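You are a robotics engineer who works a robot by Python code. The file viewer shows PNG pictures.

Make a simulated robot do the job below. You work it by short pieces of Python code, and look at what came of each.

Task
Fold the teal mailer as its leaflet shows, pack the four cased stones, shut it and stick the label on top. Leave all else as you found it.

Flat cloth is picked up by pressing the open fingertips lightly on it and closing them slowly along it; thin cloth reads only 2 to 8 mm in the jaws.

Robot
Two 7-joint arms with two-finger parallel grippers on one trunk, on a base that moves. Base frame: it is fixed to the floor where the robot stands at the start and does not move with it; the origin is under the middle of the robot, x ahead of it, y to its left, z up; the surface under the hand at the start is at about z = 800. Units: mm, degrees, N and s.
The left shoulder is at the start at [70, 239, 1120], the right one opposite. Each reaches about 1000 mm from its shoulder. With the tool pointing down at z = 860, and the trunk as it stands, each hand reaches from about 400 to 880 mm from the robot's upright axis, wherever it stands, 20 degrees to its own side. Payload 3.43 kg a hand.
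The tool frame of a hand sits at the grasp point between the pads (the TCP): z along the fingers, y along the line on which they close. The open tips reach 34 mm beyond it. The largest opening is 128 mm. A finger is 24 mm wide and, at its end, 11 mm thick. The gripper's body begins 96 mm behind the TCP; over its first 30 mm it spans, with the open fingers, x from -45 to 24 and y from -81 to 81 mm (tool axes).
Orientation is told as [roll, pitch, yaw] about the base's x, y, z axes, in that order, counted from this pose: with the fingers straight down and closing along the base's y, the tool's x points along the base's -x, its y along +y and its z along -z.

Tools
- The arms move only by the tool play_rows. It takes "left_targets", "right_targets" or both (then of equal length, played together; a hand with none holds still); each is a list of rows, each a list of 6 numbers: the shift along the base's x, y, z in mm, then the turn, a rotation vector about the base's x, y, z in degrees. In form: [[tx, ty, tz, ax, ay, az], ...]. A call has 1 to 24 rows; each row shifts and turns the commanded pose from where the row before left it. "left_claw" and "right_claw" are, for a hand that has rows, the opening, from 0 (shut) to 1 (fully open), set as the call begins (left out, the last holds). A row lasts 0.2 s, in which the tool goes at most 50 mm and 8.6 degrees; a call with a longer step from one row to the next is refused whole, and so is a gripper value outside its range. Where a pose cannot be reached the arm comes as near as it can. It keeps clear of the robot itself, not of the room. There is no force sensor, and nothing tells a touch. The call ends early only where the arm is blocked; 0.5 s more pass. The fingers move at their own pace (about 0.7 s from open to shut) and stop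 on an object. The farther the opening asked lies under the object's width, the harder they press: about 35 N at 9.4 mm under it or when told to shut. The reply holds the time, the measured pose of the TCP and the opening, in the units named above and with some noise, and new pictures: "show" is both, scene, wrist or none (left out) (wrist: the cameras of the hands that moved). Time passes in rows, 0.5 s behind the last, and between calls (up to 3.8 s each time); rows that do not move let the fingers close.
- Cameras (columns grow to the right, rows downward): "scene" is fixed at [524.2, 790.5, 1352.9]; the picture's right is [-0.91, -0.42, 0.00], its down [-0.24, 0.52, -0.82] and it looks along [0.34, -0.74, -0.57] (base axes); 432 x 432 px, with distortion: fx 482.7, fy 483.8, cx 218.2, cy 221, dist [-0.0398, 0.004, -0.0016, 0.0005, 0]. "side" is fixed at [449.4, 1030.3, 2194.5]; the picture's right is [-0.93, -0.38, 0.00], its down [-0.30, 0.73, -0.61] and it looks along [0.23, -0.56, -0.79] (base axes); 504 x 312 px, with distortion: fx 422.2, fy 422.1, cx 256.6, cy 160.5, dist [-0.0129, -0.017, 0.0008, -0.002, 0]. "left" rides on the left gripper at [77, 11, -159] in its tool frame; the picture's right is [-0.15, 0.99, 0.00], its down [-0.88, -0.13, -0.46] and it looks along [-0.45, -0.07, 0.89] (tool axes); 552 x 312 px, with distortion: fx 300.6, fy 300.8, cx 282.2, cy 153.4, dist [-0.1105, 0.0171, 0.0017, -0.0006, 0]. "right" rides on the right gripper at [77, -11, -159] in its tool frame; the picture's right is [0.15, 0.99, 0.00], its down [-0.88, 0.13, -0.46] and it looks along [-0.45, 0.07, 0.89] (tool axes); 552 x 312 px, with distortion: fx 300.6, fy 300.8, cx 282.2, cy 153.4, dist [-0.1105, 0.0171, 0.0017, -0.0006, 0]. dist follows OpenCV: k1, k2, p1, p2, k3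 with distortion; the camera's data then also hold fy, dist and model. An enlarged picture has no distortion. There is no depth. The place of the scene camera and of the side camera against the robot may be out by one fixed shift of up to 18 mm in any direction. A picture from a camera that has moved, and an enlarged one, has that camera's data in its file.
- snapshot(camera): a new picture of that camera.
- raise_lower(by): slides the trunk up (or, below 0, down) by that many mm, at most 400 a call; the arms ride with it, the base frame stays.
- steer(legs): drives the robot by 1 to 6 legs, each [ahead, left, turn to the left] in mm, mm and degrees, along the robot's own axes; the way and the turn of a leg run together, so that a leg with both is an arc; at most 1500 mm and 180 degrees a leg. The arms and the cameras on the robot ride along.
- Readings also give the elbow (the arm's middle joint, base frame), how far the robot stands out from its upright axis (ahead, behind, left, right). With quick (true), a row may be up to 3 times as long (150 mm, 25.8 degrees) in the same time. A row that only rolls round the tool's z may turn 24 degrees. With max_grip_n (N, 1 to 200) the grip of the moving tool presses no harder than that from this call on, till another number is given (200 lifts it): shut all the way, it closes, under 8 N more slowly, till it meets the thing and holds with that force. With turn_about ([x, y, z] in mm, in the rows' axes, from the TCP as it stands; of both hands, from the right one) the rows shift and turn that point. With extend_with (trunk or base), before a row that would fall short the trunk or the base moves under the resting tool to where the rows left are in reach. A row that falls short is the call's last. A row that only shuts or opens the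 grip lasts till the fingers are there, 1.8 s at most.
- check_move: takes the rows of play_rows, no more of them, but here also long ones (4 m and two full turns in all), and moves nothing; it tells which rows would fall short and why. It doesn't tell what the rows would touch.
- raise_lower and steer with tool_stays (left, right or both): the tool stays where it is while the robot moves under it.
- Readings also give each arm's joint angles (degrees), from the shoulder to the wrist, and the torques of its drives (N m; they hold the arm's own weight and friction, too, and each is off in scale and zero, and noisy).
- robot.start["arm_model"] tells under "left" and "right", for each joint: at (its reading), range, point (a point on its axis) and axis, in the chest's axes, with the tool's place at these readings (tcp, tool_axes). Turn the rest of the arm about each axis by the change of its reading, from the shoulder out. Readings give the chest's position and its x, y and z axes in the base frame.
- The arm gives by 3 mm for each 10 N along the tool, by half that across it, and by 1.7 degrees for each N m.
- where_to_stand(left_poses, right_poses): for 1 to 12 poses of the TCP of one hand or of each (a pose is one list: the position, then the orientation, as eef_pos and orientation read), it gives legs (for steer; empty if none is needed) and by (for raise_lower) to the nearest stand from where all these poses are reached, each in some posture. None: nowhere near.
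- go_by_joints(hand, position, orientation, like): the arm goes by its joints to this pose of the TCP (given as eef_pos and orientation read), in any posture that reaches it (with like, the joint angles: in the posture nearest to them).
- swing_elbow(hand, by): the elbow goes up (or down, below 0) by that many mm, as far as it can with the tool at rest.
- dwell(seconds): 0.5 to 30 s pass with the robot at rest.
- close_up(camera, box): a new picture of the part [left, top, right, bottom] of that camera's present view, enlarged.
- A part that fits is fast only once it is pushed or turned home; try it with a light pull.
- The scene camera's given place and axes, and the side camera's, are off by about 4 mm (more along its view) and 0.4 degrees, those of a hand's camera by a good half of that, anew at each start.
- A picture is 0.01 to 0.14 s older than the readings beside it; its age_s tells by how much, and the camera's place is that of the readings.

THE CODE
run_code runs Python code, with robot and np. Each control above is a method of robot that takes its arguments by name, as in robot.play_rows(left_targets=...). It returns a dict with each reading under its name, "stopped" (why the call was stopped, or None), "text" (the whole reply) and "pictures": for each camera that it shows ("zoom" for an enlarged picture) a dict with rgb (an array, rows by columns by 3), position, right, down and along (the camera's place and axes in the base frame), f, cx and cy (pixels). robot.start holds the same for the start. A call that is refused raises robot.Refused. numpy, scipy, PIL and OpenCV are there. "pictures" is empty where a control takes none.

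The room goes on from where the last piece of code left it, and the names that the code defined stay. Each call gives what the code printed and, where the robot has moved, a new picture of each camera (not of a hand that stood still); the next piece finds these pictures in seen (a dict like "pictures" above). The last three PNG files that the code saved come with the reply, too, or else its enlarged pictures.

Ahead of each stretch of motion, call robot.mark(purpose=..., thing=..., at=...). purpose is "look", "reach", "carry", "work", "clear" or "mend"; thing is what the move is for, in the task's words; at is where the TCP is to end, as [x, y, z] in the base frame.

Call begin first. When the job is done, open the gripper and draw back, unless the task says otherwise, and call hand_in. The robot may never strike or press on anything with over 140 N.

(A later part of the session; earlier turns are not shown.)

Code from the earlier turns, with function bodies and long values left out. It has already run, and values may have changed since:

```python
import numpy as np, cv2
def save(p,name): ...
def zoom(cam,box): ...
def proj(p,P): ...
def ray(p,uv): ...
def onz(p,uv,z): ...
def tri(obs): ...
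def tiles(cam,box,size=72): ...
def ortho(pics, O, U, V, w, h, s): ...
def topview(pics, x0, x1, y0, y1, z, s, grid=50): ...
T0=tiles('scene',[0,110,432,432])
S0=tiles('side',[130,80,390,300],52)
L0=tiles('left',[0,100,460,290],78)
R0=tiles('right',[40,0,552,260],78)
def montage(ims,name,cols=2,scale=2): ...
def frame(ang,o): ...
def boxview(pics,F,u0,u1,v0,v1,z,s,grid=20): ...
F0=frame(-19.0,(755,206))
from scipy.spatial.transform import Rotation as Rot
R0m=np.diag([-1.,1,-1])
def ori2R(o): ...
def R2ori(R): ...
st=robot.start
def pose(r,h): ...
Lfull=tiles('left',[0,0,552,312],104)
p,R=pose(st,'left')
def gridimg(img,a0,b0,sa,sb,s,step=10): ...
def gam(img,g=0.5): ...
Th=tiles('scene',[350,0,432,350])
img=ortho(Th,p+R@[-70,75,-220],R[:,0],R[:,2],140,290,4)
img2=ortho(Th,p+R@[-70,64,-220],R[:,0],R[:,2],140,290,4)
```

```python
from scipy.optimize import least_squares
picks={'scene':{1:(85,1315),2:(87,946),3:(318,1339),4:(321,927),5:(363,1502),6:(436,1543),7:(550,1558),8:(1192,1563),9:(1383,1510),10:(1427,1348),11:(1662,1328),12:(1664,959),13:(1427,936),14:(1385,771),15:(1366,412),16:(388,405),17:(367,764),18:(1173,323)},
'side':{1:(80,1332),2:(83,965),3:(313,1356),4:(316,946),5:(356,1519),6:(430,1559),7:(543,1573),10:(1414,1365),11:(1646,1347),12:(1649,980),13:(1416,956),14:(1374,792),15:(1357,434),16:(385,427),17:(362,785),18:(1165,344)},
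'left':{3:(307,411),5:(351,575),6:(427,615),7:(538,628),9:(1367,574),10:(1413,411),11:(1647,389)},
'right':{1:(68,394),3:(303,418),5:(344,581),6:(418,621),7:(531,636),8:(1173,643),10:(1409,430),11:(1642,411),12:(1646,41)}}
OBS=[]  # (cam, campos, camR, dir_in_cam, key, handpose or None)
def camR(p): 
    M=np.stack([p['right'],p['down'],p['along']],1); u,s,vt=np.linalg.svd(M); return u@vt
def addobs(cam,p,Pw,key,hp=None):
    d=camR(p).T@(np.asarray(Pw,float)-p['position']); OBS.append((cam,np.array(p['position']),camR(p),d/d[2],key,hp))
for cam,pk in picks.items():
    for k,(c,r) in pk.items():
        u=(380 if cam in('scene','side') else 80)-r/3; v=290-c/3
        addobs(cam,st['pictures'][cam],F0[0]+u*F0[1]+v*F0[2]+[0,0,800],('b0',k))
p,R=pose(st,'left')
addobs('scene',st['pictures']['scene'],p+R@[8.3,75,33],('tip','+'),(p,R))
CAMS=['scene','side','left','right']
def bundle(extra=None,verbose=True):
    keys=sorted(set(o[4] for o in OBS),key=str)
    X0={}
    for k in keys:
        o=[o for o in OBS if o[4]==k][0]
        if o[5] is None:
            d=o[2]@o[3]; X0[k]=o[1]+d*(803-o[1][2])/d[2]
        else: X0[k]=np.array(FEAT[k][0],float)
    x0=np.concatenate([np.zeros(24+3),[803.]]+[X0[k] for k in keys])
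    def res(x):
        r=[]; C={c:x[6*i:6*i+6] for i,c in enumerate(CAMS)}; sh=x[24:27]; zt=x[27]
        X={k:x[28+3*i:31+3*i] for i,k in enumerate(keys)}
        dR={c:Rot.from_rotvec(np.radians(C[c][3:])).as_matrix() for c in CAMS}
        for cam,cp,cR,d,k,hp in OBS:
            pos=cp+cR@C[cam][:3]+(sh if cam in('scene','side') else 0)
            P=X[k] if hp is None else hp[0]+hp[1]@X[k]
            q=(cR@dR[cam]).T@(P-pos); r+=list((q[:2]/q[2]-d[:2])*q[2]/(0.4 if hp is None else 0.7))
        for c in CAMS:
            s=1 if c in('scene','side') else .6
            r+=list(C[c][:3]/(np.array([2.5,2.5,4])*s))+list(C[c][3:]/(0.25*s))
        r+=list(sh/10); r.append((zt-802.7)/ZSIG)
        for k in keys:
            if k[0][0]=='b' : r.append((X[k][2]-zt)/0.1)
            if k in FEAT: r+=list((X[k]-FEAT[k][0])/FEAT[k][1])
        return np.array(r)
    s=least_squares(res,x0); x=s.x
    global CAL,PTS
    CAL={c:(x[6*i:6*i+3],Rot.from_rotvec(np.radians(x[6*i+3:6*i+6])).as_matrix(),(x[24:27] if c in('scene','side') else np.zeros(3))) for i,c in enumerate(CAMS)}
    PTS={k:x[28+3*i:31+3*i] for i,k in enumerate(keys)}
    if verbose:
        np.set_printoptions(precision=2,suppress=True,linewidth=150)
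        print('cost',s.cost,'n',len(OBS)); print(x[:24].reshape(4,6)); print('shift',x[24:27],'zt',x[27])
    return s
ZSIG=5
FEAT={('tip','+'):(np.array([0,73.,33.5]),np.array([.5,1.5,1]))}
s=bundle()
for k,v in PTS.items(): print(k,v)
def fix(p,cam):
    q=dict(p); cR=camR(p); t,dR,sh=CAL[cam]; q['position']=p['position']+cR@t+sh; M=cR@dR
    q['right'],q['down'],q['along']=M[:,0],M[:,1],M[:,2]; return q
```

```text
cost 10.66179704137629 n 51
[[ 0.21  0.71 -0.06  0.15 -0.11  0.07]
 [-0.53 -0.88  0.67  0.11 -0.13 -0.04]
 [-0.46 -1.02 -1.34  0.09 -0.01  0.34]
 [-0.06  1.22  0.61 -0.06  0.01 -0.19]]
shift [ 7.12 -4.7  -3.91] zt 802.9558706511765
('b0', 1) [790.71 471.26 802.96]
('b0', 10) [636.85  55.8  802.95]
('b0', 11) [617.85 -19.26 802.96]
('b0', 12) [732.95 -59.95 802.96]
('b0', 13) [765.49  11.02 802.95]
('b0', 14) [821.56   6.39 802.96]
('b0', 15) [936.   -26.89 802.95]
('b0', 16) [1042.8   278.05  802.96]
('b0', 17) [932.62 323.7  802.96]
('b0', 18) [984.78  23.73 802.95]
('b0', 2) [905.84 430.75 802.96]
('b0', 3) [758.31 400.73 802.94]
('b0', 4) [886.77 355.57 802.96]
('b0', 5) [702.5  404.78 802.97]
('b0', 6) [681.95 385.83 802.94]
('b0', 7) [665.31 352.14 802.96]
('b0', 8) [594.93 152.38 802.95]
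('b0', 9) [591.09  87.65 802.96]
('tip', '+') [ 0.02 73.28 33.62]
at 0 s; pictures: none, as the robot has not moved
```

```python
Pb=lambda k:PTS[('b0',k)]
pairs=[(1,11),(2,12),(3,10),(4,13),(5,9),(7,8),(17,14),(16,15)]
for a,b in pairs:
    d=Pb(a)-Pb(b); print(a,b,np.linalg.norm(d)/2,np.degrees(np.arctan2(d[1],d[0]))-90)
cen=np.mean([Pb(k) for k in (1,2,11,12,3,4,10,13)],0); print(cen)
ang=np.mean([np.degrees(np.arctan2(*(Pb(a)-Pb(b))[[1,0]]))-90 for a,b in pairs[:4]]); print(ang)
FB0=frame(ang,cen)
T0c=[fix(p,'scene') for p in T0]; S0c=[fix(p,'side') for p in S0]; R0c=[fix(p,'right') for p in R0]; L0c=[fix(p,'left') for p in L0]
save(boxview(T0c,FB0,-150,350,-10,280,803,3.5,10),'a.png')
save(boxview(S0c,FB0,-170,440,-640,360,800,1.7,50),'b.png')
```

```text
1 11 260.04117752725443 -19.412410361111355
2 12 260.13556808822125 -19.40951955334414
3 10 182.84443159684199 -19.39971267602047
4 13 182.63755582834517 -19.392158981564663
5 9 168.06523548303625 -19.35696566015112
7 8 105.89808770281063 -19.407690827782417
17 14 168.09185902543524 -19.289469099613655
16 15 161.55189515558342 -19.30178660624142
[761.85 205.74 802.96]
-19.403450393010157
at 0 s; pictures: a.png, b.png
```

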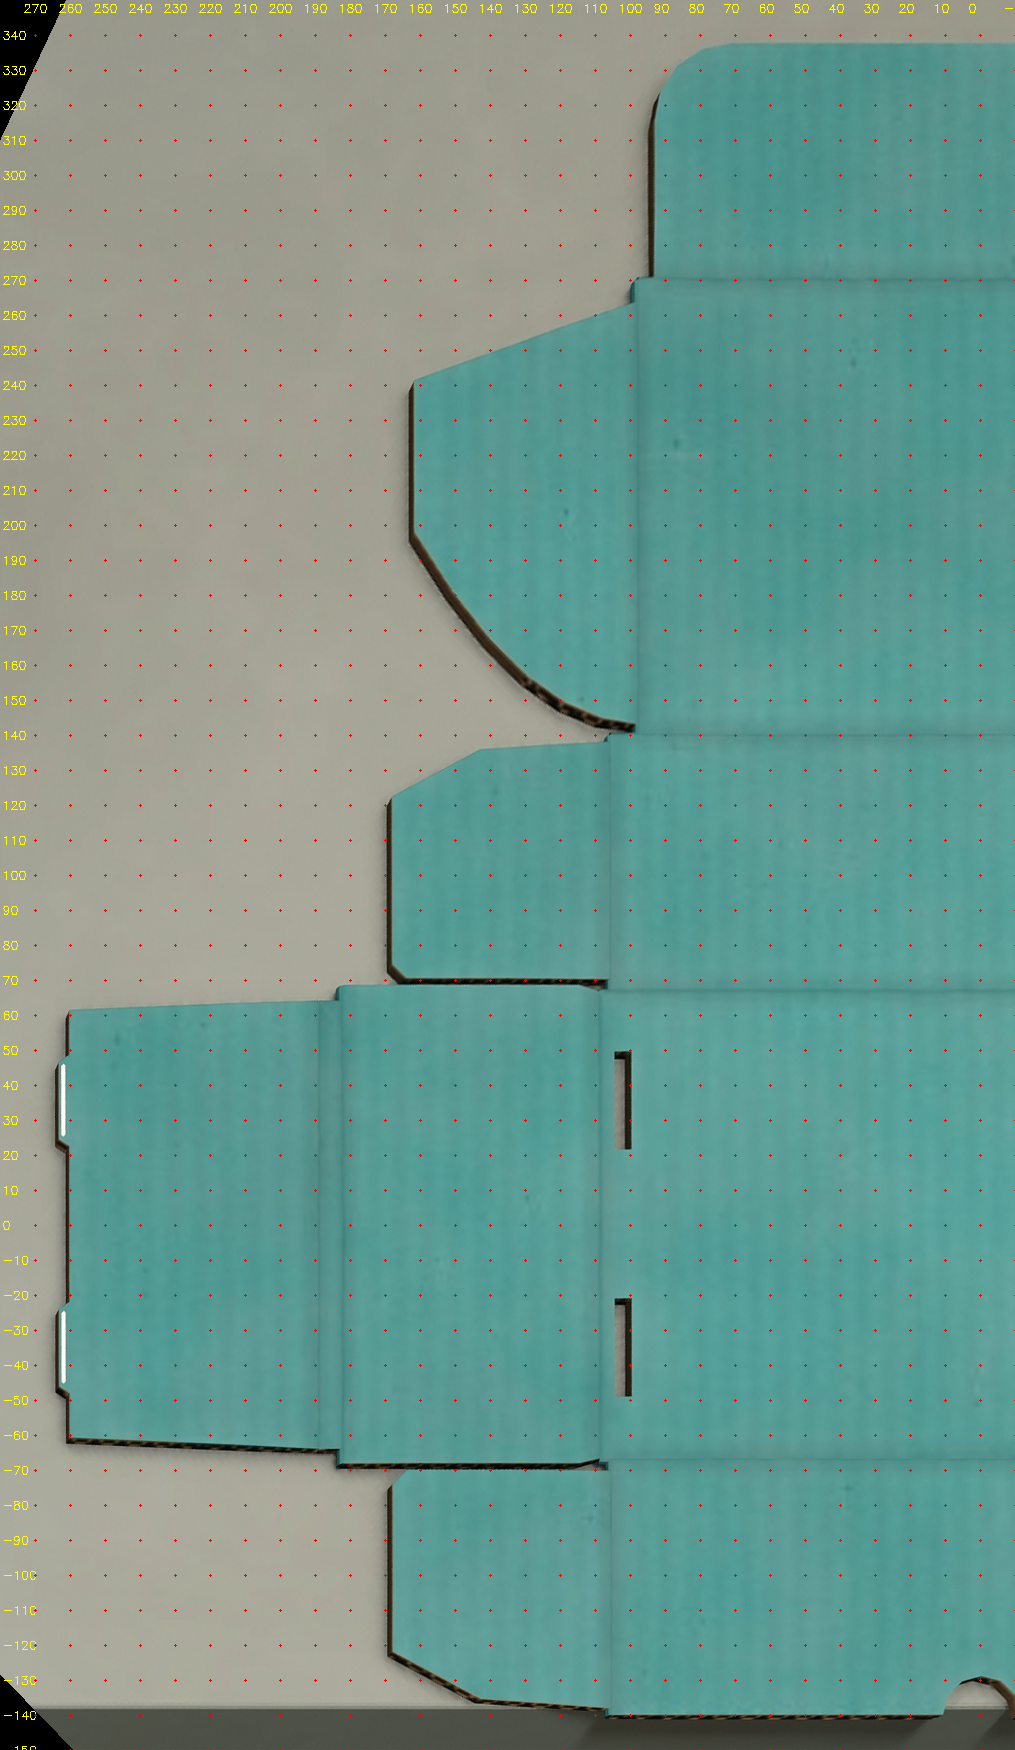

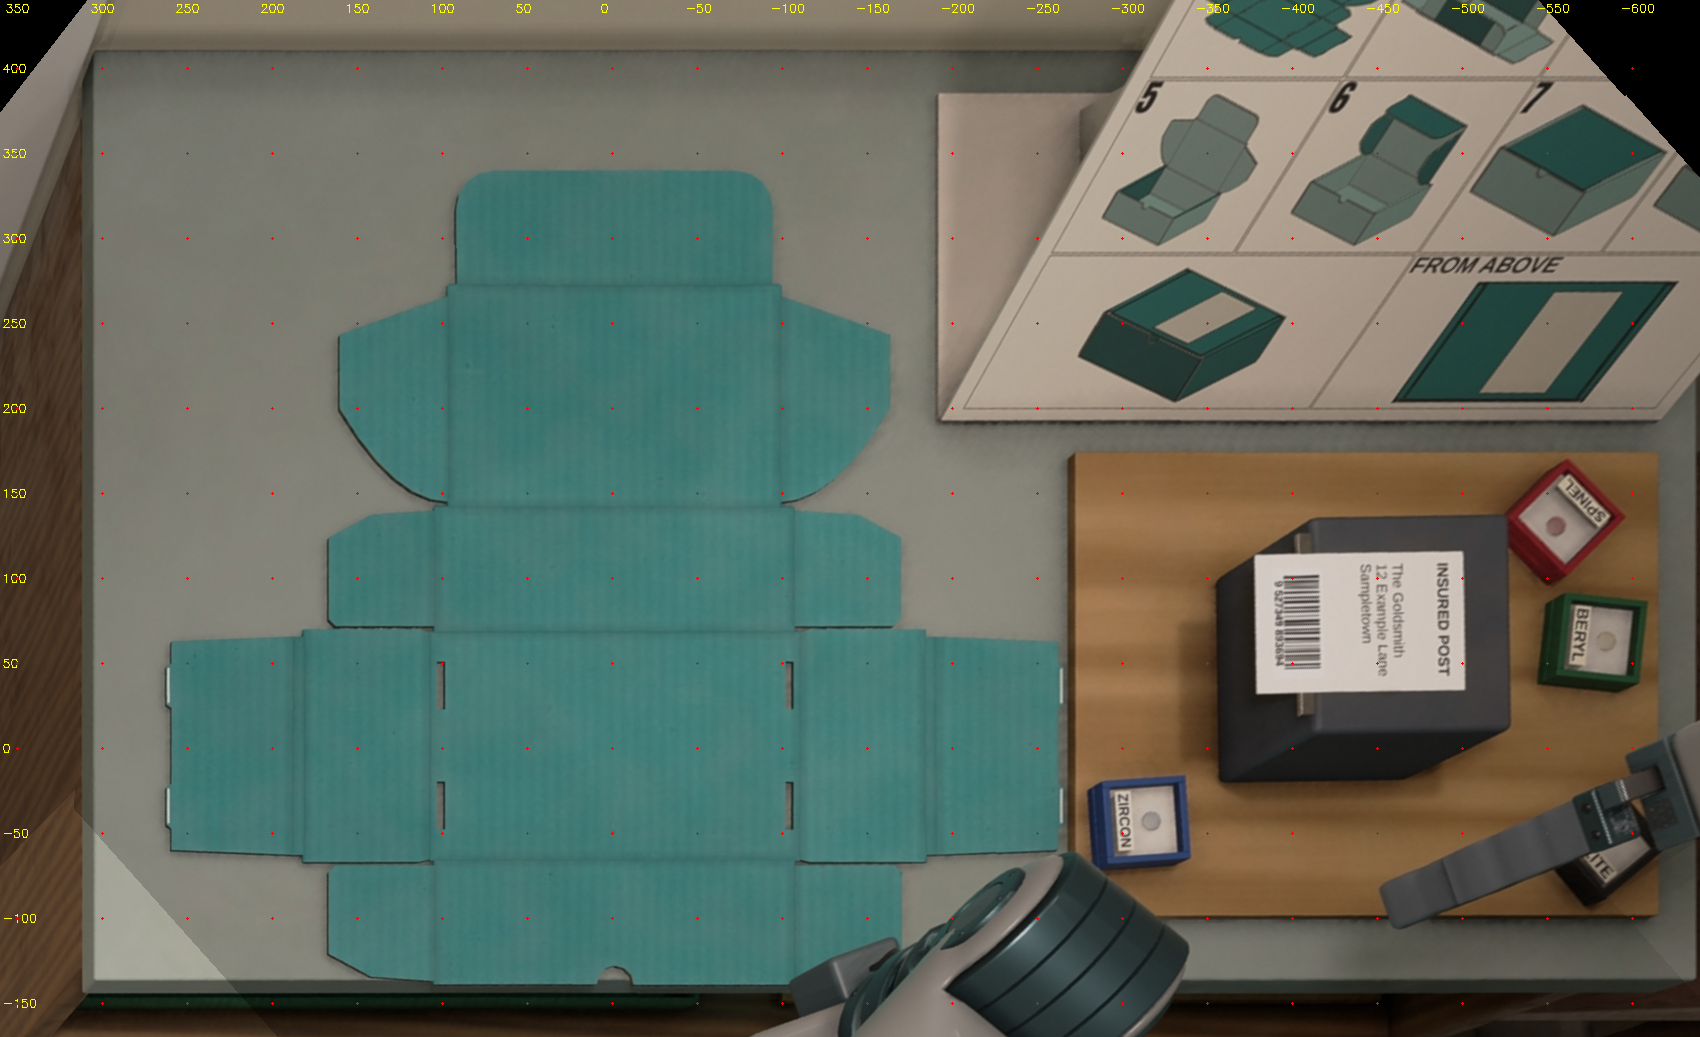

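```python
lib=r'''
import numpy as np, cv2
from scipy.spatial.transform import Rotation as Rot, Slerp
def rv(v): return Rot.from_rotvec(np.radians(np.asarray(v,float))).as_matrix()
def unit(v): v=np.asarray(v,float); return v/np.linalg.norm(v)
WO=FB0[0].copy(); WR=np.stack([FB0[1],FB0[2],[0,0,1.]],1); WO[2]=800.
def w2b(p): return WO+np.asarray(p,float)@WR.T
def b2w(p): return (np.asarray(p,float)-WO)@WR
def toolR(z,x):
    z=unit(z); x=np.asarray(x,float); x=unit(x-z*(x@z)); return np.stack([x,np.cross(z,x),z],1)
def dirz(az,el):
    a,e=np.radians([az,el]); return np.array([np.cos(a)*np.cos(e),np.sin(a)*np.cos(e),-np.sin(e)])
# ---- box model (flat coords U,V; mid-plane)
TH=2.8
def mir(P,su=1,sv=1): return [(u*su,v*sv) for u,v in P]
EAR=[(70,105.7),(70,164),(74,168),(122,168),(135.5,143),(138,105.7)]
DUST=[(143,98),(146,113),(153,127),(170,143),(198,161.5),(241,161.5),(263.5,98)]
PAN={'base':(None,None,None,[(-67,-108.5),(-67,108.5),(67,108.5),(67,-108.5)]),
'F':('base',(-67,0),(0,1,0),[(-67,-106),(-67,106),(-140,106),(-140,-106)]),
'B':('base',(67,0),(0,-1,0),[(67,-106),(67,106),(140,106),(140,-106)]),
'lid':('B',(140,0),(0,-1,0),[(140,-98),(140,98),(270.5,98),(270.5,-98)]),
'tuck':('lid',(270.5,0),(0,-1,0),[(270.5,-93),(270.5,93),(318,93),(330,87),(337.5,72),(337.5,-72),(330,-87),(318,-93)])}
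for s,n in((1,'L'),(-1,'R')):
    PAN['eF'+n]=('F',(0,105.7*s),(s,0,0),mir(EAR,-1,s)); PAN['eB'+n]=('B',(0,105.7*s),(s,0,0),mir(EAR,1,s))
    PAN['d'+n]=('lid',(0,98*s),(s,0,0),mir(DUST,1,s))
    PAN['o'+n]=('base',(0,108.5*s),(s,0,0),mir([(-68.5,108.5),(68.5,108.5),(68.5,182.7),(-68.5,182.7)],1,s))
    PAN['s'+n]=('o'+n,(0,182.7*s),(s,0,0),mir([(-64.3,182.7),(64.3,182.7),(64.2,188.7),(-64.2,188.7)],1,s))
    PAN['i'+n]=('s'+n,(0,188.7*s),(s,0,0),mir([(-64.2,188.7),(64.2,188.7),(61.2,260),(-61.2,260)],1,s))
def boxT(S):
    # S: dict u,v,yaw,tilt,z + hinge angles ; returns name->(R,t) in W
    Rz=rv([0,0,S.get('yaw',0)]); t=np.array([S.get('u',0),S.get('v',0),TH/2+S.get('z',0)]); R=Rz
    if S.get('tilt',0):
        Q=rv([0,-S['tilt'],0]); c=np.array([EDGE,0,0.]); R=Q@R; t=c+Q@(t-c)
    T={'base':(R,t)}
    for n,(par,pt,ax,_) in PAN.items():
        if par is None: continue
        Rp,tp=T[par]; Q=rv(np.array(ax,float)*S.get(n,0)); c=np.array([pt[0],pt[1],0.])
        T[n]=(Rp@Q,tp+Rp@(c-Q@c))
    return T
EDGE=-137.
def bpt(S,n,u,v,h=0.):
    R,t=boxT(S)[n]; return R@np.array([u,v,h],float)+t
def polys(S,h=0.):
    T=boxT(S); return {n:np.array([[u,v,h] for u,v in PAN[n][3]])@T[n][0].T+T[n][1] for n in PAN}
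def pandist(S,P):
    out={}; T=boxT(S)
    for n in PAN:
        R,t=T[n]; Q=(P-t)@R; poly=np.array(PAN[n][3],float); a=poly; b=np.roll(poly,-1,0); e=b-a
        w=Q[:,None,:2]-a; tt=np.clip((w*e).sum(-1)/(e*e).sum(-1),0,1); d=np.linalg.norm(w-tt[...,None]*e,axis=-1).min(1)
        cr=e[:,0]*w[...,1]-e[:,1]*w[...,0]; ins=(cr>=0).all(1)|(cr<=0).all(1); d[ins]=0
        out[n]=np.sqrt(d*d+Q[:,2]**2)-TH/2
    return out
# ---- hand model: boxes in tool frame
def hboxes(o,h):
    s=1 if h=='left' else -1; B={}
    for sg,n in((1,'+'),(-1,'-')):
        y=sorted([sg*o/2,sg*(o/2+11)]); B['tip'+n]=([-12,y[0],-14],[12,y[1],34])
        y=sorted([sg*o/2,sg*(o/2+17)]); B['fin'+n]=([-12,y[0],-96],[12,y[1],-14])
    B['body']=([-24,-74,-140],[24,74,-96]); B['body2']=([-24,-55,-165],[24,55,-140]); B['sbox']=([-45,-28,-160],[-24,28,-112])
    B['wrist']=([-38,-42,-275],[38,42,-165]); B['cam']=([58,11*s-22,-195],[102,11*s+22,-150]); B['brk']=([24,-12,-185],[60,12,-165])
    return B
def boxpts(lo,hi,d=4.):
    ax=[np.linspace(l,h,max(2,int(np.ceil((h-l)/d))+1)) for l,h in zip(lo,hi)]
    G=np.stack(np.meshgrid(*ax,indexing='ij'),-1).reshape(-1,3); m=((np.abs(G-lo)<1e-6)|(np.abs(G-hi)<1e-6)).any(1); return G[m]
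_hp={}
def hpts(o,h):
    k=(round(o),h)
    if k not in _hp: _hp[k]={n:boxpts(np.array(lo,float),np.array(hi,float),3 if n[:3] in('tip','fin') else 7) for n,(lo,hi) in hboxes(o,h).items()}
    return _hp[k]
OBST={'table':([-137,-635,-22],[410,305,0]),'board':([-98,-610,0],[172,-267,10]),'disp':([-20,-470,0],[100,-353,92]),'zirc':([-72,-335,0],[-18,-278,32]),'leaf':([192,-620,0],[385,-192,330])}
def dbox(P,lo,hi):
    lo=np.array(lo,float);hi=np.array(hi,float); q=np.maximum(lo-P,P-hi); return np.linalg.norm(np.maximum(q,0),axis=1)+np.minimum(q.max(1),0)
def clear(S,h,p,R,o,thr=12,other=None):
    out=[]
    for n,P in hpts(o,h).items():
        Q=P@R.T+p
        if S is not None:
            for m,d in pandist(S,Q).items():
                if d.min()<thr: out.append((n,m,round(float(d.min()),1)))
        for m,(lo,hi) in OBST.items():
            d=dbox(Q,lo,hi).min()
            if d<thr: out.append((n,m,round(float(d),1)))
        if other is not None:
            h2,p2,R2,o2=other; Q2=(Q-p2)@R2
            for m,(lo,hi) in hboxes(o2,h2).items():
                d=dbox(Q2,lo,hi).min()
                if d<max(thr,20): out.append((n,'O:'+m,round(float(d),1)))
    return out
# ---- kinematics (chest frame)
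AM=robot.start['arm_model']
def fk(h,q):
    m=AM[h]; R=np.eye(3); t=np.zeros(3); ax=[];pt=[]
    for i in range(7):
        a=unit(m['axis'][i]); c=np.array(m['point'][i]); ax.append(R@a); pt.append(R@c+t)
        Q=rv(a*(q[i]-m['at'][i])); t=t+R@(c-Q@c); R=R@Q
    return R@np.array(m['tcp'])+t,R@np.array(m['tool_axes']).T,np.array(ax),np.array(pt)
def ik(h,p,R,q0,it=60):
    q=np.array(q0,float); rg=np.array(AM[h]['range']); mid=rg.mean(1); hw=(rg[:,1]-rg[:,0])/2
    for k in range(it):
        P,Q,ax,pt=fk(h,q); e=np.r_[(p-P)/300,Rot.from_matrix(R@Q.T).as_rotvec()]
        J=np.r_[np.cross(ax,P-pt).T/300,ax.T]; Ji=J.T@np.linalg.inv(J@J.T+1e-4*np.eye(6))
        g=-((q-mid)/hw)**7*0.15*(k<it-10)
        dq=Ji@e+(np.eye(7)-Ji@J)@g; dq*=min(1,0.3/np.abs(dq).max()); q=np.clip(q+np.degrees(dq),rg[:,0],rg[:,1])
    P,Q,ax,pt=fk(h,q)
    return q,np.linalg.norm(p-P),np.degrees(np.linalg.norm(Rot.from_matrix(R@Q.T).as_rotvec())),pt[3]
'''
open('lib1.py','w').write(lib); exec(lib)
def tip2tcp(t,R,loc=(0,0,34)): return np.asarray(t,float)-R@np.array(loc,float)
Rv=toolR([0,0,-1],[0,-1,0])
tests={'right':[('press',[-21,20,2],Rv),('drag',[-131,45,2],Rv),('tilt',[-131,45,2],rv([0,-18,0])@Rv),('earBR',[-35,-130,40],toolR(dirz(90,30),[0,0,1])),('sideR',[-165,-150,-10],toolR(dirz(0,40),[-1,0,0])),('lockR',[-110,-80,10],toolR(dirz(0,80),[-1,0,0]))],
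'left':[('under',[10,80,30],toolR(dirz(-90,10),[0,0,1])),('up',[-30,80,60],toolR(dirz(-90,0),[0,0,1])),('over',[-65,80,60],toolR(dirz(-90,0),[0,0,1])),('front',[-230,80,-20],toolR(dirz(-50,10),[0,0,1])),('front2',[-150,80,60],toolR(dirz(-50,30),[0,0,1])),('sideL',[-165,200,-10],toolR(dirz(0,40),[-1,0,0])),('lockL',[-110,130,10],toolR(dirz(0,80),[-1,0,0]))]}
for stand in [(-680,-40,320),(-720,0,320),(-680,0,250)]:
    print(stand)
    for h in tests:
        q=AM[h]['at']
        for n,t,R in tests[h]:
            q,e1,e2,el=ik(h,tip2tcp(t,R)-np.array(stand),R,q,120); print(' ',h,n,q.round(0),round(e1,1),round(e2,1),(el+stand).round(0))
```

```text
(-680, -40, 320)
  right press [  88.    3.  -95.   70.  -90.   84. -172.] 0.1 31.6 [-185. -274.  305.]
  right drag [  90.    5.  -98.   91.  -90.   82. -172.] 0.0 11.7 [-185. -285.  320.]
  right tilt [ 103.    1. -115.  106. -102.   67. -162.] 0.0 0.0 [-195. -258.  408.]
  right earBR [  90.   22. -112.   40. -164. -102. -172.] 194.0 110.2 [-206. -412.  310.]
  right sideR [  91.   20. -129.  143. -159.  101.  -47.] 0.0 0.0 [-203. -402.  312.]
  right lockR [  94.   22. -102.  109. -100.   78.  -91.] 0.0 0.0 [-205. -408.  342.]
  left under [ 53.  37. -57.  64. -39.  70. -91.] 0.0 0.0 [-314.  432.  121.]
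  left up [ 46.  40. -51.  72. -32.  68. -93.] 0.0 0.0 [-350.  452.   96.]
  left over [ 42.  43. -49.  81. -32.  64. -92.] 0.0 0.0 [-379.  473.   90.]
  left front [  8.  63. -56. 133. -48. -13. -91.] 0.0 0.0 [-565.  568.  108.]
  left front2 [  77.   65. -101.  138.   22.  -31. -123.] 0.0 0.0 [-408.  571.  268.]
  left sideL [ 125.   13. -147.  144.   -1.  -77. -172.] 268.4 43.0 [-256.  280.  544.]
  left lockL [  94.   39. -103.  116. -102.   77. -101.] 0.0 0.0 [-263.  445.  341.]
(-720, 0, 320)
  right press [  88.    5.  -95.   63.  -90.   85. -172.] 0.1 39.8 [-225. -248.  302.]
  right drag [  90.    9.  -98.   88.  -90.   82. -172.] 0.0 18.9 [-226. -276.  316.]
  right tilt [ 104.    6. -118.  104. -101.   64. -169.] 0.0 0.0 [-235. -255.  414.]
  right earBR [ -66.  -23. -147.    2. -164. -115.   58.] 1231.9 149.5 [-1019.   -57.   187.]
  right sideR [ -66.  -23. -147.    2. -164. -115.  172.] 1089.7 128.3 [-1019.   -57.   187.]
  right lockR [ -66.  -23. -147.    2. -164. -115.  172.] 1137.3 141.5 [-1019.   -57.   187.]
  left under [ 57.  28. -57.  53. -40.  72. -93.] 0.0 0.0 [-317.  419.  126.]
  left up [ 50.  32. -52.  64. -34.  69. -93.] 0.0 0.0 [-352.  446.   98.]
  left over [ 46.  36. -51.  74. -34.  64. -92.] 0.0 0.0 [-379.  472.   88.]
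  left front [ 30.  59. -77. 130. -46. -22. -88.] 0.0 0.0 [-521.  588.  110.]
  left front2 [  80.   56. -102.  133.   22.  -33. -119.] 0.0 0.0 [-394.  576.  268.]
  left sideL [ 123.    2. -147.  144.    7.  -72. -172.] 214.9 32.7 [-281.  239.  534.]
  left lockL [  93.   32. -102.  107. -100.   77. -103.] 0.0 0.0 [-276.  440.  339.]
(-680, 0, 250)
  right press [  91.    9.  -89.   75.  -89.   92. -172.] 0.1 31.8 [-186. -275.  261.]
  right drag [  92.   11.  -89.   97.  -88.   91. -172.] 0.0 12.1 [-188. -288.  266.]
  right tilt [ 109.    8. -110.  111.  -96.   71. -166.] 0.0 0.0 [-206. -270.  382.]
  right earBR [  96.   26. -108.   41. -164. -110. -172.] 210.7 102.9 [-217. -400.  281.]
  right sideR [  98.   31. -122.  144. -153.   99.  -54.] 44.8 6.7 [-233. -434.  289.]
  right lockR [ 102.   27. -101.  112.  -92.   80.  -95.] 0.0 0.0 [-226. -407.  326.]
  left under [ 57.  37. -56.  73. -41.  64. -81.] 0.0 0.0 [-303.  474.   73.]
  left up [ 50.  40. -50.  82. -34.  60. -84.] 0.0 0.0 [-336.  493.   45.]
  left over [ 46.  43. -49.  90. -35.  57. -82.] 0.0 0.0 [-361.  513.   39.]
  left front [ 41.  64. -87. 144. -37. -32. -94.] 0.0 0.0 [-471.  609.   88.]
  left front2 [  86.   59.  -98.  142.   32.  -41. -121.] 0.0 0.0 [-366.  589.  232.]
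  left sideL [ 135.    1. -147.  144.   12.  -71. -172.] 216.8 31.2 [-292.  231.  535.]
  left lockL [ 102.   34. -102.  115.  -93.   79.  -99.] 0.0 0.0 [-249.  452.  325.]
at 0 s; pictures: none, as the robot has not moved
```

```python
robot.mark(purpose='reach',thing='teal mailer',at=w2b([-21,20,37]).round(0).tolist())
r=robot.steer(legs=[[7,455,-19.4]])
print(r['text'])
def wpose(r,h):
    p,R=pose(r,h); return b2w(p),WR.T@R
for h in('left','right'): print(wpose(r,h))
print(b2w(r['chest position']))
```

```text
clock: 2.9
left_eef_pos: [687.0, 585.2, 1010.0]
left_orientation: [0.0, 0.1, -19.4]
left_opening: 128.0
left_joint angles: [85.4, 56.6, -62.4, 114.5, -82.2, 112.5, -121.1]
left_joint torques: [19.69, 3.53, 7.63, -0.14, 0.05, -0.16, -0.12]
left_elbow: [589.3, 882.0, 1116.2]
right_eef_pos: [533.9, 181.7, 1025.0]
right_orientation: [0.0, 0.1, -19.4]
right_opening: 128.2
right_joint angles: [98.2, 29.3, -77.2, 113.0, -76.6, 102.5, -94.0]
right_joint torques: [24.0, 1.67, 8.21, -1.02, -0.11, -0.06, 0.18]
right_elbow: [371.4, -104.1, 1183.5]
trunk travel left (down, up): [-600.0, 340.0]
robot x, y, heading: [83.9, 445.1, -19.2]
stands out: [578.0, 299.0, 663.0, 495.0]
chest position: [86.9, 442.7, 1119.2]
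chest axes: [[0.9433, -0.3319, -0.004], [0.3319, 0.9433, 0.0004], [0.0036, -0.0017, 1.0]]
(array([-196.66,  333.04,  210.  ]), array([[-1., -0., -0.],
       [-0.,  1., -0.],
       [ 0.,  0., -1.]]))
(array([-207.01,  -98.4 ,  225.  ]), array([[-1., -0., -0.],
       [-0.,  1., -0.],
       [ 0.,  0., -1.]]))
[-715.33   -0.73  319.2 ]
at 3 s; pictures: scene, right, left, side
```

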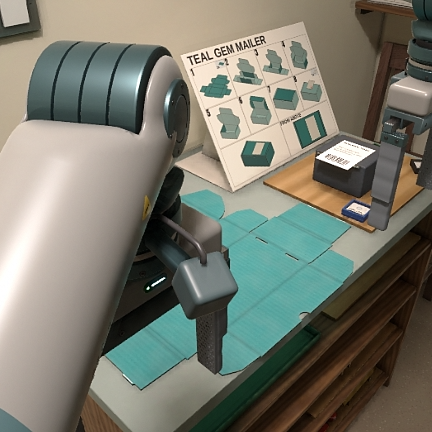

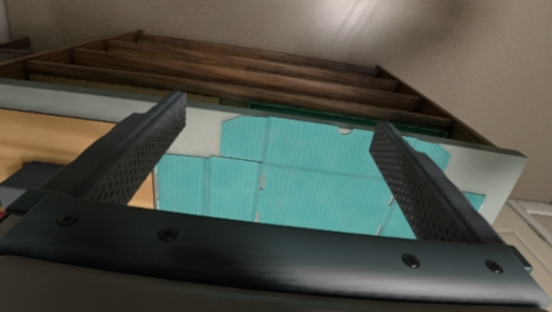

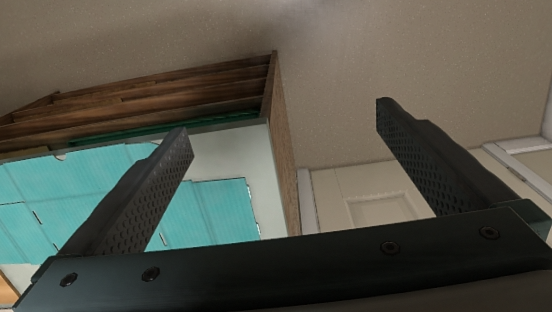

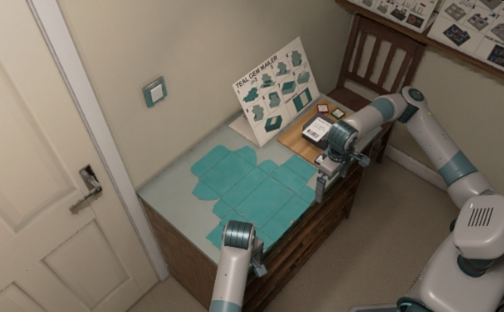

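```python
last=r
L1=tiles('left',[0,100,300,290],78); R1=tiles('right',[100,90,552,240],78)
save(boxview(L1,FB0,-160,80,-290,290,803,3),'a.png')
save(boxview(R1,FB0,-160,80,-290,290,803,3),'b.png')
def overlay(p,S=None,hands=(),scale=2,h=TH/2):
    img=cv2.resize(p['rgb'],None,fx=scale,fy=scale,interpolation=cv2.INTER_CUBIC)
    def seg(a,b,col):
        P=w2b(np.linspace(a,b,8))
        if (((P-p['position'])@p['along'])<20).any(): return
        uv=(proj(p,P)+0.5)*scale-0.5
        if np.abs(uv).max()>2e4: return
        cv2.polylines(img,[(uv*16).astype(np.int32)],False,col,1,cv2.LINE_AA,4)
    if S is not None:
        for n,P in polys(S,h).items():
            for i in range(len(P)): seg(P[i],P[(i+1)%len(P)],(255,0,0))
    for hn,pp,R,o in hands:
        for n,(lo,hi) in hboxes(o,hn).items():
            C=np.array([[(lo,hi)[i][0],(lo,hi)[j][1],(lo,hi)[k][2]] for i in(0,1) for j in(0,1) for k in(0,1)],float)@R.T+pp
            for a in range(8):
                for b in(1,2,4):
                    if not a&b: seg(C[a],C[a|b],(255,255,0))
    return img
def hands(r): return [(h,)+wpose(r,h)+(r[h+'_opening'],) for h in('left','right')]
montage([overlay(fix(zoom('scene',b),'scene'),{},hands(r),1) for b in([340,90,432,250],[150,230,290,380],[185,320,245,385],[355,180,427,252])],'c.png',2,1.8)
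```

```text
at 3 s; pictures: a.png, b.png, c.png
```

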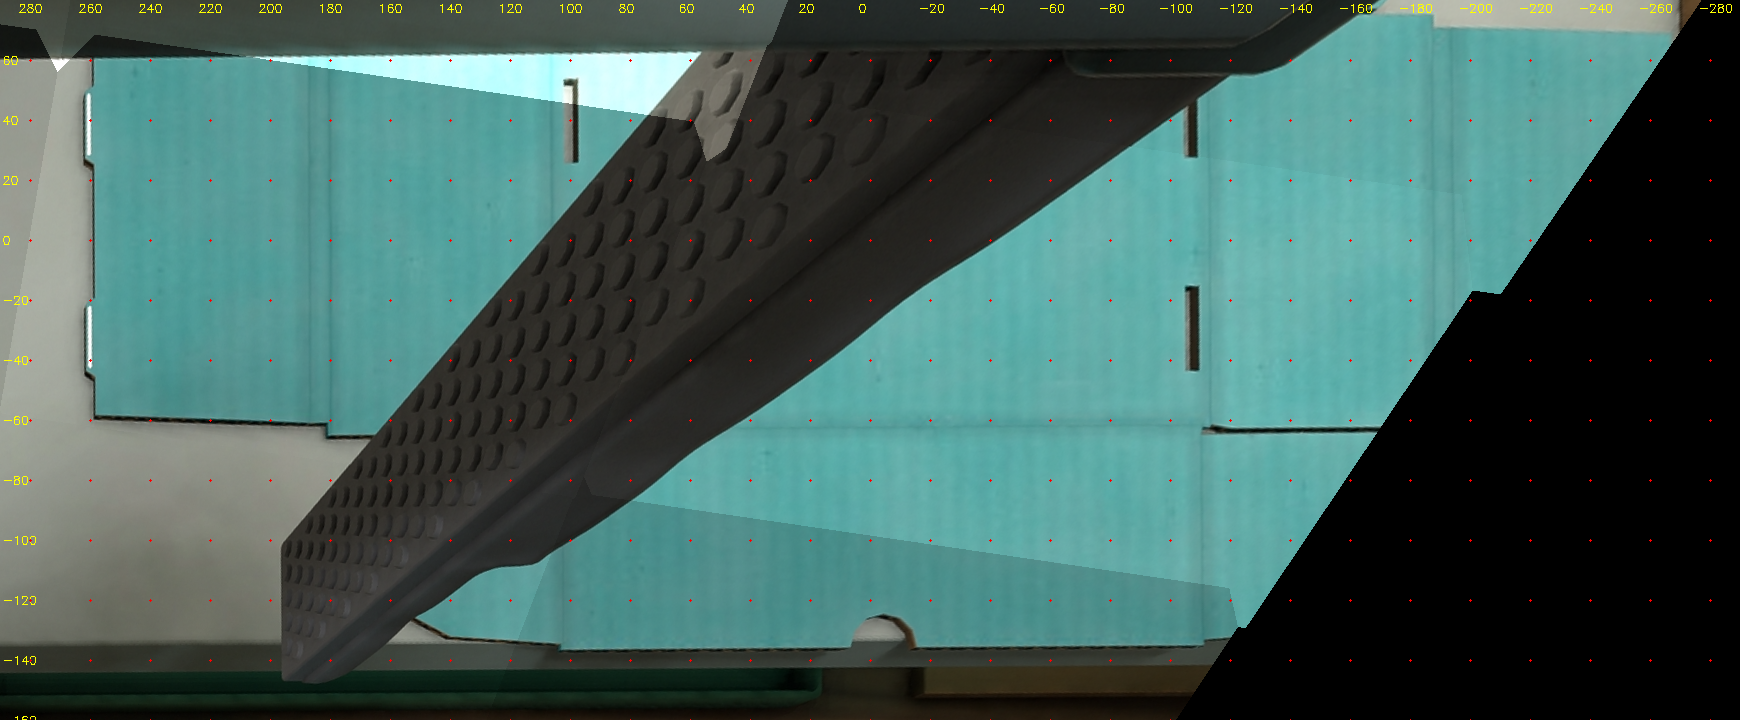

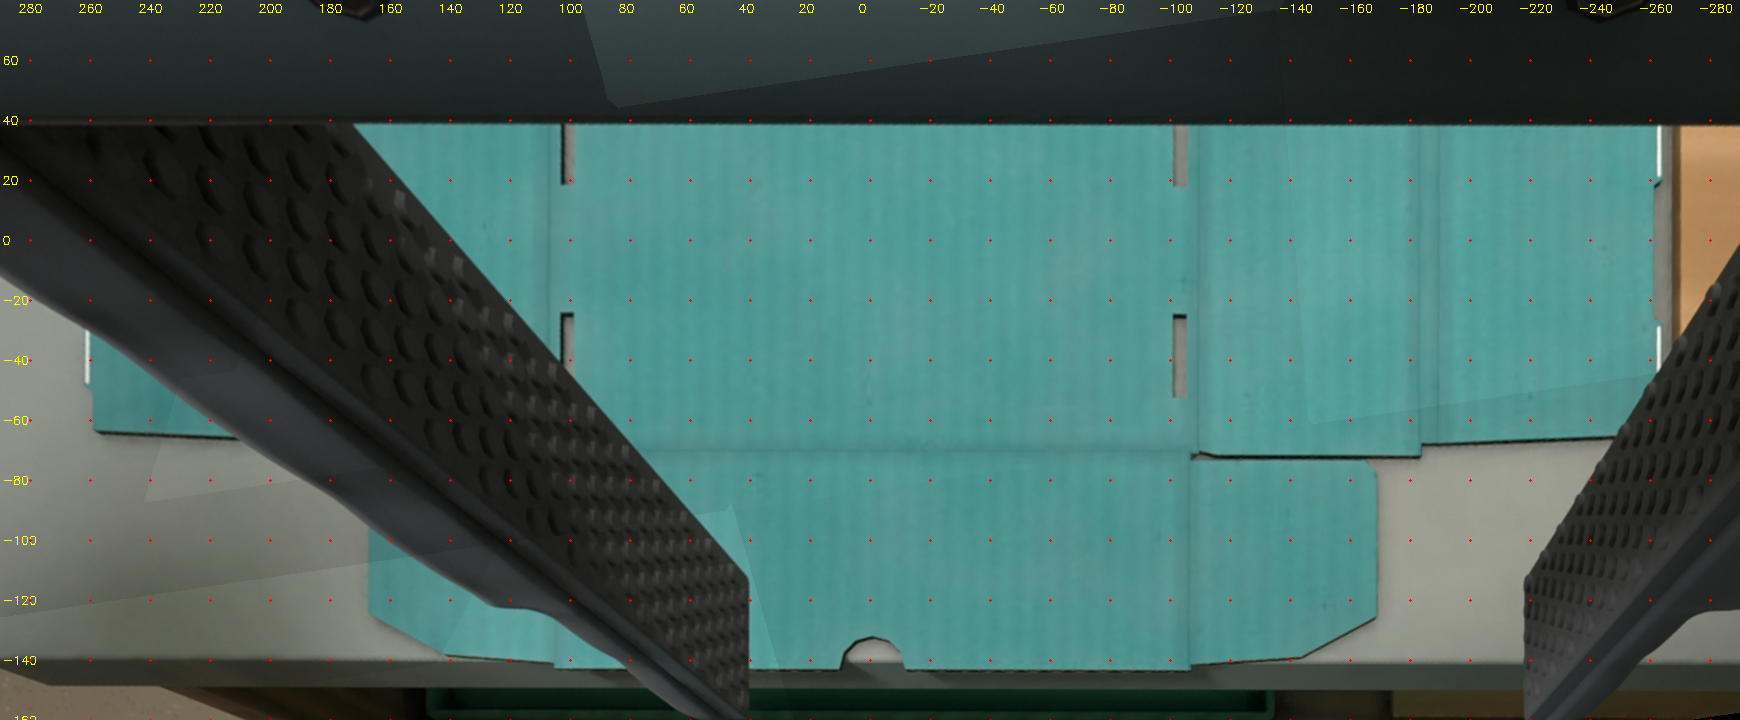

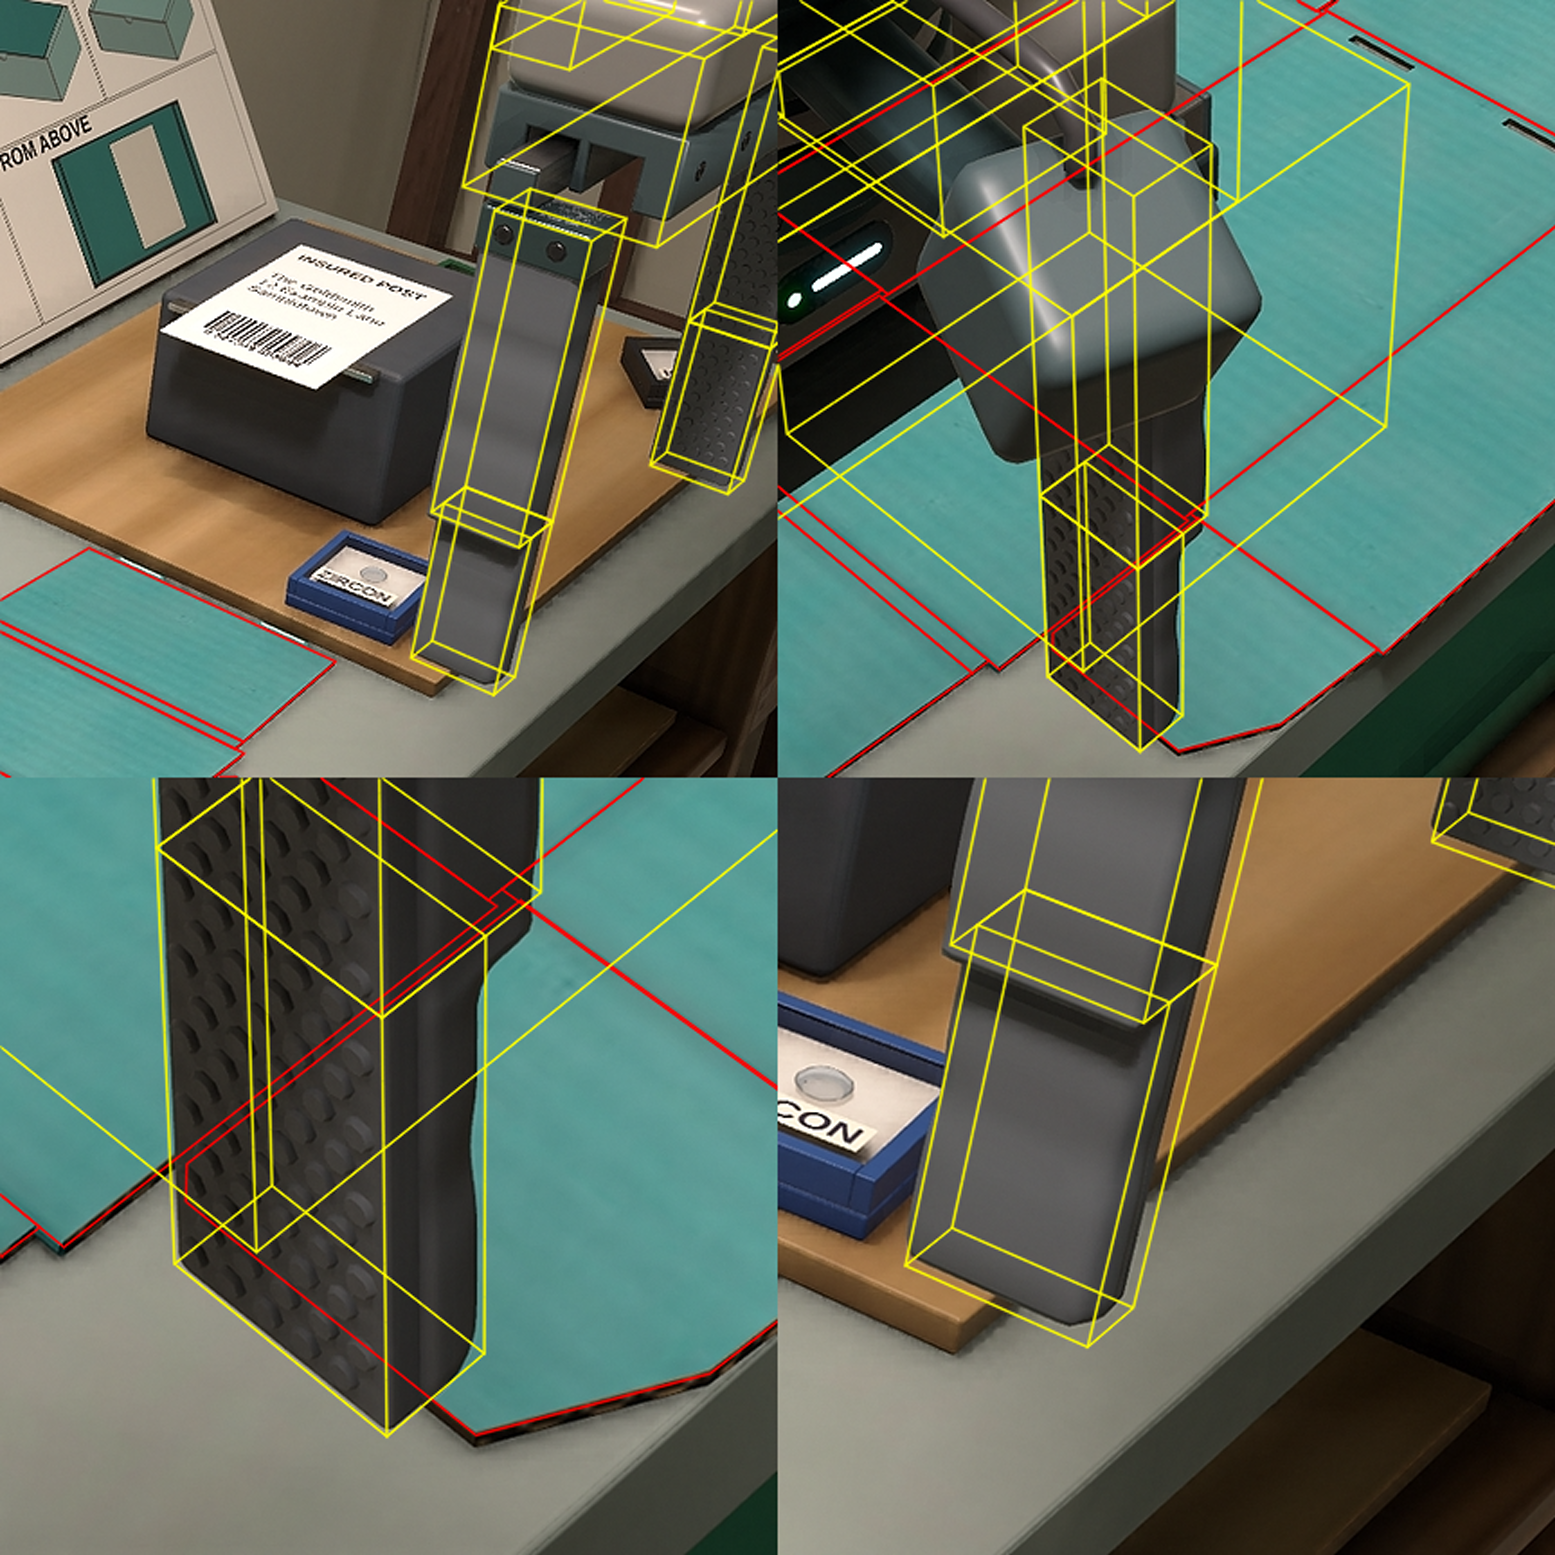

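```python
for cam,pk,pics in(('left',{1:(95,416),3:(328,435),6:(448,636),7:(561,648),8:(1203,646)},L1),('right',{1:(96,431),5:(369,613),6:(446,654),7:(555,667),8:(1190,669),9:(1377,617),10:(1421,456)},R1)):
    for k,(c,rr) in pk.items():
        addobs(cam,pics[0],FB0[0]+(80-rr/3)*FB0[1]+(290-c/3)*FB0[2]+[0,0,803],('b0',k))
print(np.std([p['position'] for p in L1],0))
CAL_old=CAL
s=bundle()
print([b2w(Pb(k)) for k in(1,2,11,12,7,8)])
lib2=r'''
CMD={}
def synccmd(r,hs=('left','right')):
    for h in hs: CMD[h]=wpose(r,h)
def interp(a,b,n):
    d=Rot.from_matrix(b[1]@a[1].T).as_rotvec()
    return [(a[0]+(b[0]-a[0])*k/n,Rot.from_rotvec(d*k/n).as_matrix()@a[1]) for k in range(1,n+1)]
def dang(a,b): return np.degrees(np.linalg.norm(Rot.from_matrix(b@a.T).as_rotvec()))
def path(start,wps,v=40,w=8.2):
    # wps: (p,R[,v]) TCP poses in W; resampled at <=v mm and <=w deg a row, evenly along the whole path
    P=[start]+[(np.array(x[0],float),x[1]) for x in wps]; T=[0]
    for i,x in enumerate(wps):
        vv=x[2] if len(x)>2 else v
        T.append(T[-1]+max(np.linalg.norm(P[i+1][0]-P[i][0])/vv,dang(P[i][1],P[i+1][1])/w,1e-6))
    n=max(1,int(np.ceil(T[-1]-1e-6))); out=[]
    for k in range(1,n+1):
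        t=T[-1]*k/n; i=min(max(np.searchsorted(T,t)-1,0),len(wps)-1); f=(t-T[i])/(T[i+1]-T[i]); a,b=P[i],P[i+1]
        d=Rot.from_matrix(b[1]@a[1].T).as_rotvec(); out.append((a[0]+(b[0]-a[0])*f,Rot.from_rotvec(d*f).as_matrix()@a[1]))
    return out
def seq(start,wps,v=40,w=8.2):
    # as path, but every waypoint is hit exactly
    out=[]; c=start
    for x in wps: out+=path(c,[x],v,w); c=out[-1]
    return out
def torows(start,poses):
    rows=[]; c=start
    for x in poses:
        rows.append([round(float(a),4) for a in np.r_[WR@(x[0]-c[0]),WR@np.degrees(Rot.from_matrix(x[1]@c[1].T).as_rotvec())]]); c=x
    return rows
def pad(L,R):
    n=max(len(L or []),len(R or []))
    return [None if not X else X+[X[-1]]*(n-len(X)) for X in(L,R)],n
def check(L=None,R=None):
    for h,X in(('left',L),('right',R)):
        if X:
            Y=X if len(X)<=24 else [X[i] for i in np.unique(np.linspace(0,len(X)-1,24).round().astype(int))]
            print(h,len(X),robot.check_move(**{h+'_targets':torows(CMD[h],Y)})['text'])
def rep(r):
    for h in('left','right'):
        p,R=wpose(r,h); e=np.degrees(Rot.from_matrix(R@CMD[h][1].T).as_rotvec())
        print(h,'tip',(p+R[:,2]*34).round(1),'err',(p-CMD[h][0]).round(1),'rot',e.round(1),'open',r[h+'_opening'],'q',np.round(r[h+'_joint angles']).astype(int).tolist(),'elb',b2w(r[h+'_elbow']).round(0))
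    print('t',r['clock'],'stopped',r['stopped'],'chest',b2w(r['chest position']).round(0))
def play(L=None,R=None,lo=None,ro=None,quiet=False,**kw):
    global last
    (L,R),n=pad(L,R); k=int(np.ceil(n/24)); cuts=np.linspace(0,n,k+1).round().astype(int)
    for i,j in zip(cuts[:-1],cuts[1:]):
        a=dict(kw)
        for h,X,o in(('left',L,lo),('right',R,ro)):
            if X:
                a[h+'_targets']=torows(CMD[h],X[i:j])
                if o is not None and i==0: a[h+'_claw']=float(np.clip(o/128.,0,1))
        r=robot.play_rows(**a); last=r
        for h,X in(('left',L),('right',R)):
            if X: CMD[h]=X[j-1]
        if r['stopped']:
            print(r['text']); rep(r); raise RuntimeError('stopped: '+str(r['stopped']))
    if not quiet: rep(r)
    return r
def T(t,R,v=None,loc=(0,0,34)):
    p=np.asarray(t,float)-R@np.array(loc,float); return (p,R) if v is None else (p,R,v)
def mark(purpose,thing,X): robot.mark(purpose=purpose,thing=thing,at=[round(float(a)) for a in w2b(X[-1][0])])
def simq(h,X,r=None,every=1,show=True):
    r=r or last; C=np.array(r['chest axes']).T; c=np.array(r['chest position']); q=r[h+'_joint angles']; out=[]
    for i,(p,R) in enumerate(X):
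        q,e1,e2,el=ik(h,C.T@(w2b(p)-c),C.T@WR@R,q,25); out.append(q)
        if show and (i%every==0 or i==len(X)-1): print(i,q.round(0),round(e1,1),round(e2,1),b2w(C@el+c).round(0))
    return out
def z_(cam,box): return fix(zoom(cam,box),cam)
def around(cam,Pw,half,r=None):
    p=fix((seen if r is None else r['pictures'])[cam],cam); u,v=proj(p,w2b(Pw)); H,W=p['rgb'].shape[:2]; hx=half*W/H
    u=np.clip(u,hx,W-hx); v=np.clip(v,half,H-half); return z_(cam,[u-hx,v-half,u+hx,v+half])
'''
open('lib2.py','w').write(lib2); exec(lib2)
synccmd(last)
Rv=toolR([0,0,-1],[0,1,0])
XR=path(CMD['right'],[T([-21.5,20,40],Rv),T([-21.5,20,8],Rv,15)])
check(R=XR); simq('right',XR,every=4)
```

```text
[0. 0. 0.]
cost 36.78600198473407 n 63
[[-0.13 -0.11 -1.43  0.15 -0.17  0.06]
 [-0.07 -0.26  3.19  0.09 -0.19 -0.07]
 [-0.54 -1.9  -0.64  0.01  0.12  0.36]
 [ 2.07  2.57  1.18 -0.02  0.06 -0.27]]
shift [ 6.15 -7.23 -6.72] zt 804.6263684082272
[array([-62.82, 259.58,   4.64]), array([ 58.71, 259.76,   4.63]), array([ -62.4 , -257.51,    4.59]), array([  59.26, -257.83,    4.63]), array([-140.87,  106.39,    4.66]), array([-140.76, -104.49,    4.65])]
right 14 every row is in reach
0 [106.  28. -90. 109. -74.  92. -91.] 0.0 0.0 [-272. -416.  427.]
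4 [ 107.   20. -102.   97.  -75.   82.  -68.] 0.0 0.0 [-253. -360.  433.]
8 [ 100.   12. -103.   80.  -78.   81.  -45.] 0.0 0.0 [-230. -300.  388.]
12 [  93.    5. -101.   65.  -82.   82.  -31.] 0.0 0.0 [-221. -250.  337.]
13 [  92.    5. -101.   65.  -84.   81.  -31.] 0.0 0.0 [-220. -249.  326.]
at 3 s; pictures: scene, side
```

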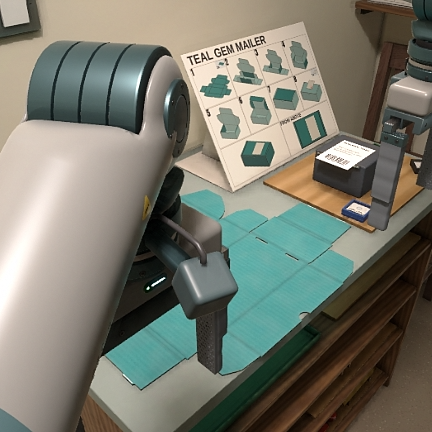

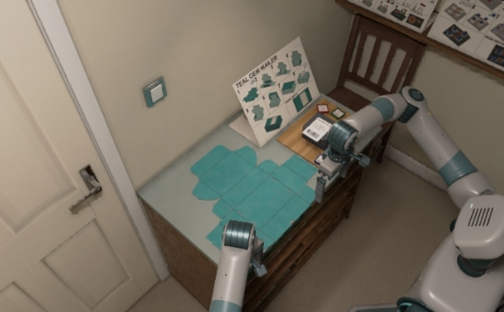

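```python
CAL_new=CAL; CAL=dict(CAL_old)
RLu=toolR(dirz(-90,10),[0,0,1])
XL=path(CMD['left'],[T([5,225,50],RLu)])
XR=seq(CMD['right'],[T([-21.5,20,14],Rv),T([-21.5,20,0.5],Rv,7)])
check(L=XL,R=XR); simq('left',XL,every=3)
(a,b),n=pad(XL,XR)
for i in range(n):
    c=clear({},'left',*a[i],0 if i>3 else 128,other=('right',*b[i],56))
    if c: print(i,c)
```

```text
left 14 every row is in reach
right 13 every row is in reach
0 [  97.   58.  -81.  108.  -76.  102. -122.] 0.0 0.0 [-395.  582.  356.]
3 [  99.   54.  -95.   90.  -60.   92. -122.] 0.0 0.0 [-374.  564.  362.]
6 [  90.   50.  -93.   73.  -46.   90. -119.] 0.0 0.0 [-348.  543.  320.]
9 [  80.   45.  -88.   58.  -33.   89. -114.] 0.0 0.0 [-329.  518.  266.]
12 [  70.   40.  -81.   46.  -22.   86. -107.] 0.0 0.0 [-320.  489.  208.]
13 [  67.   39.  -79.   43.  -18.   84. -104.] 0.0 0.0 [-320.  480.  190.]
at 3 s; pictures: scene, side
```

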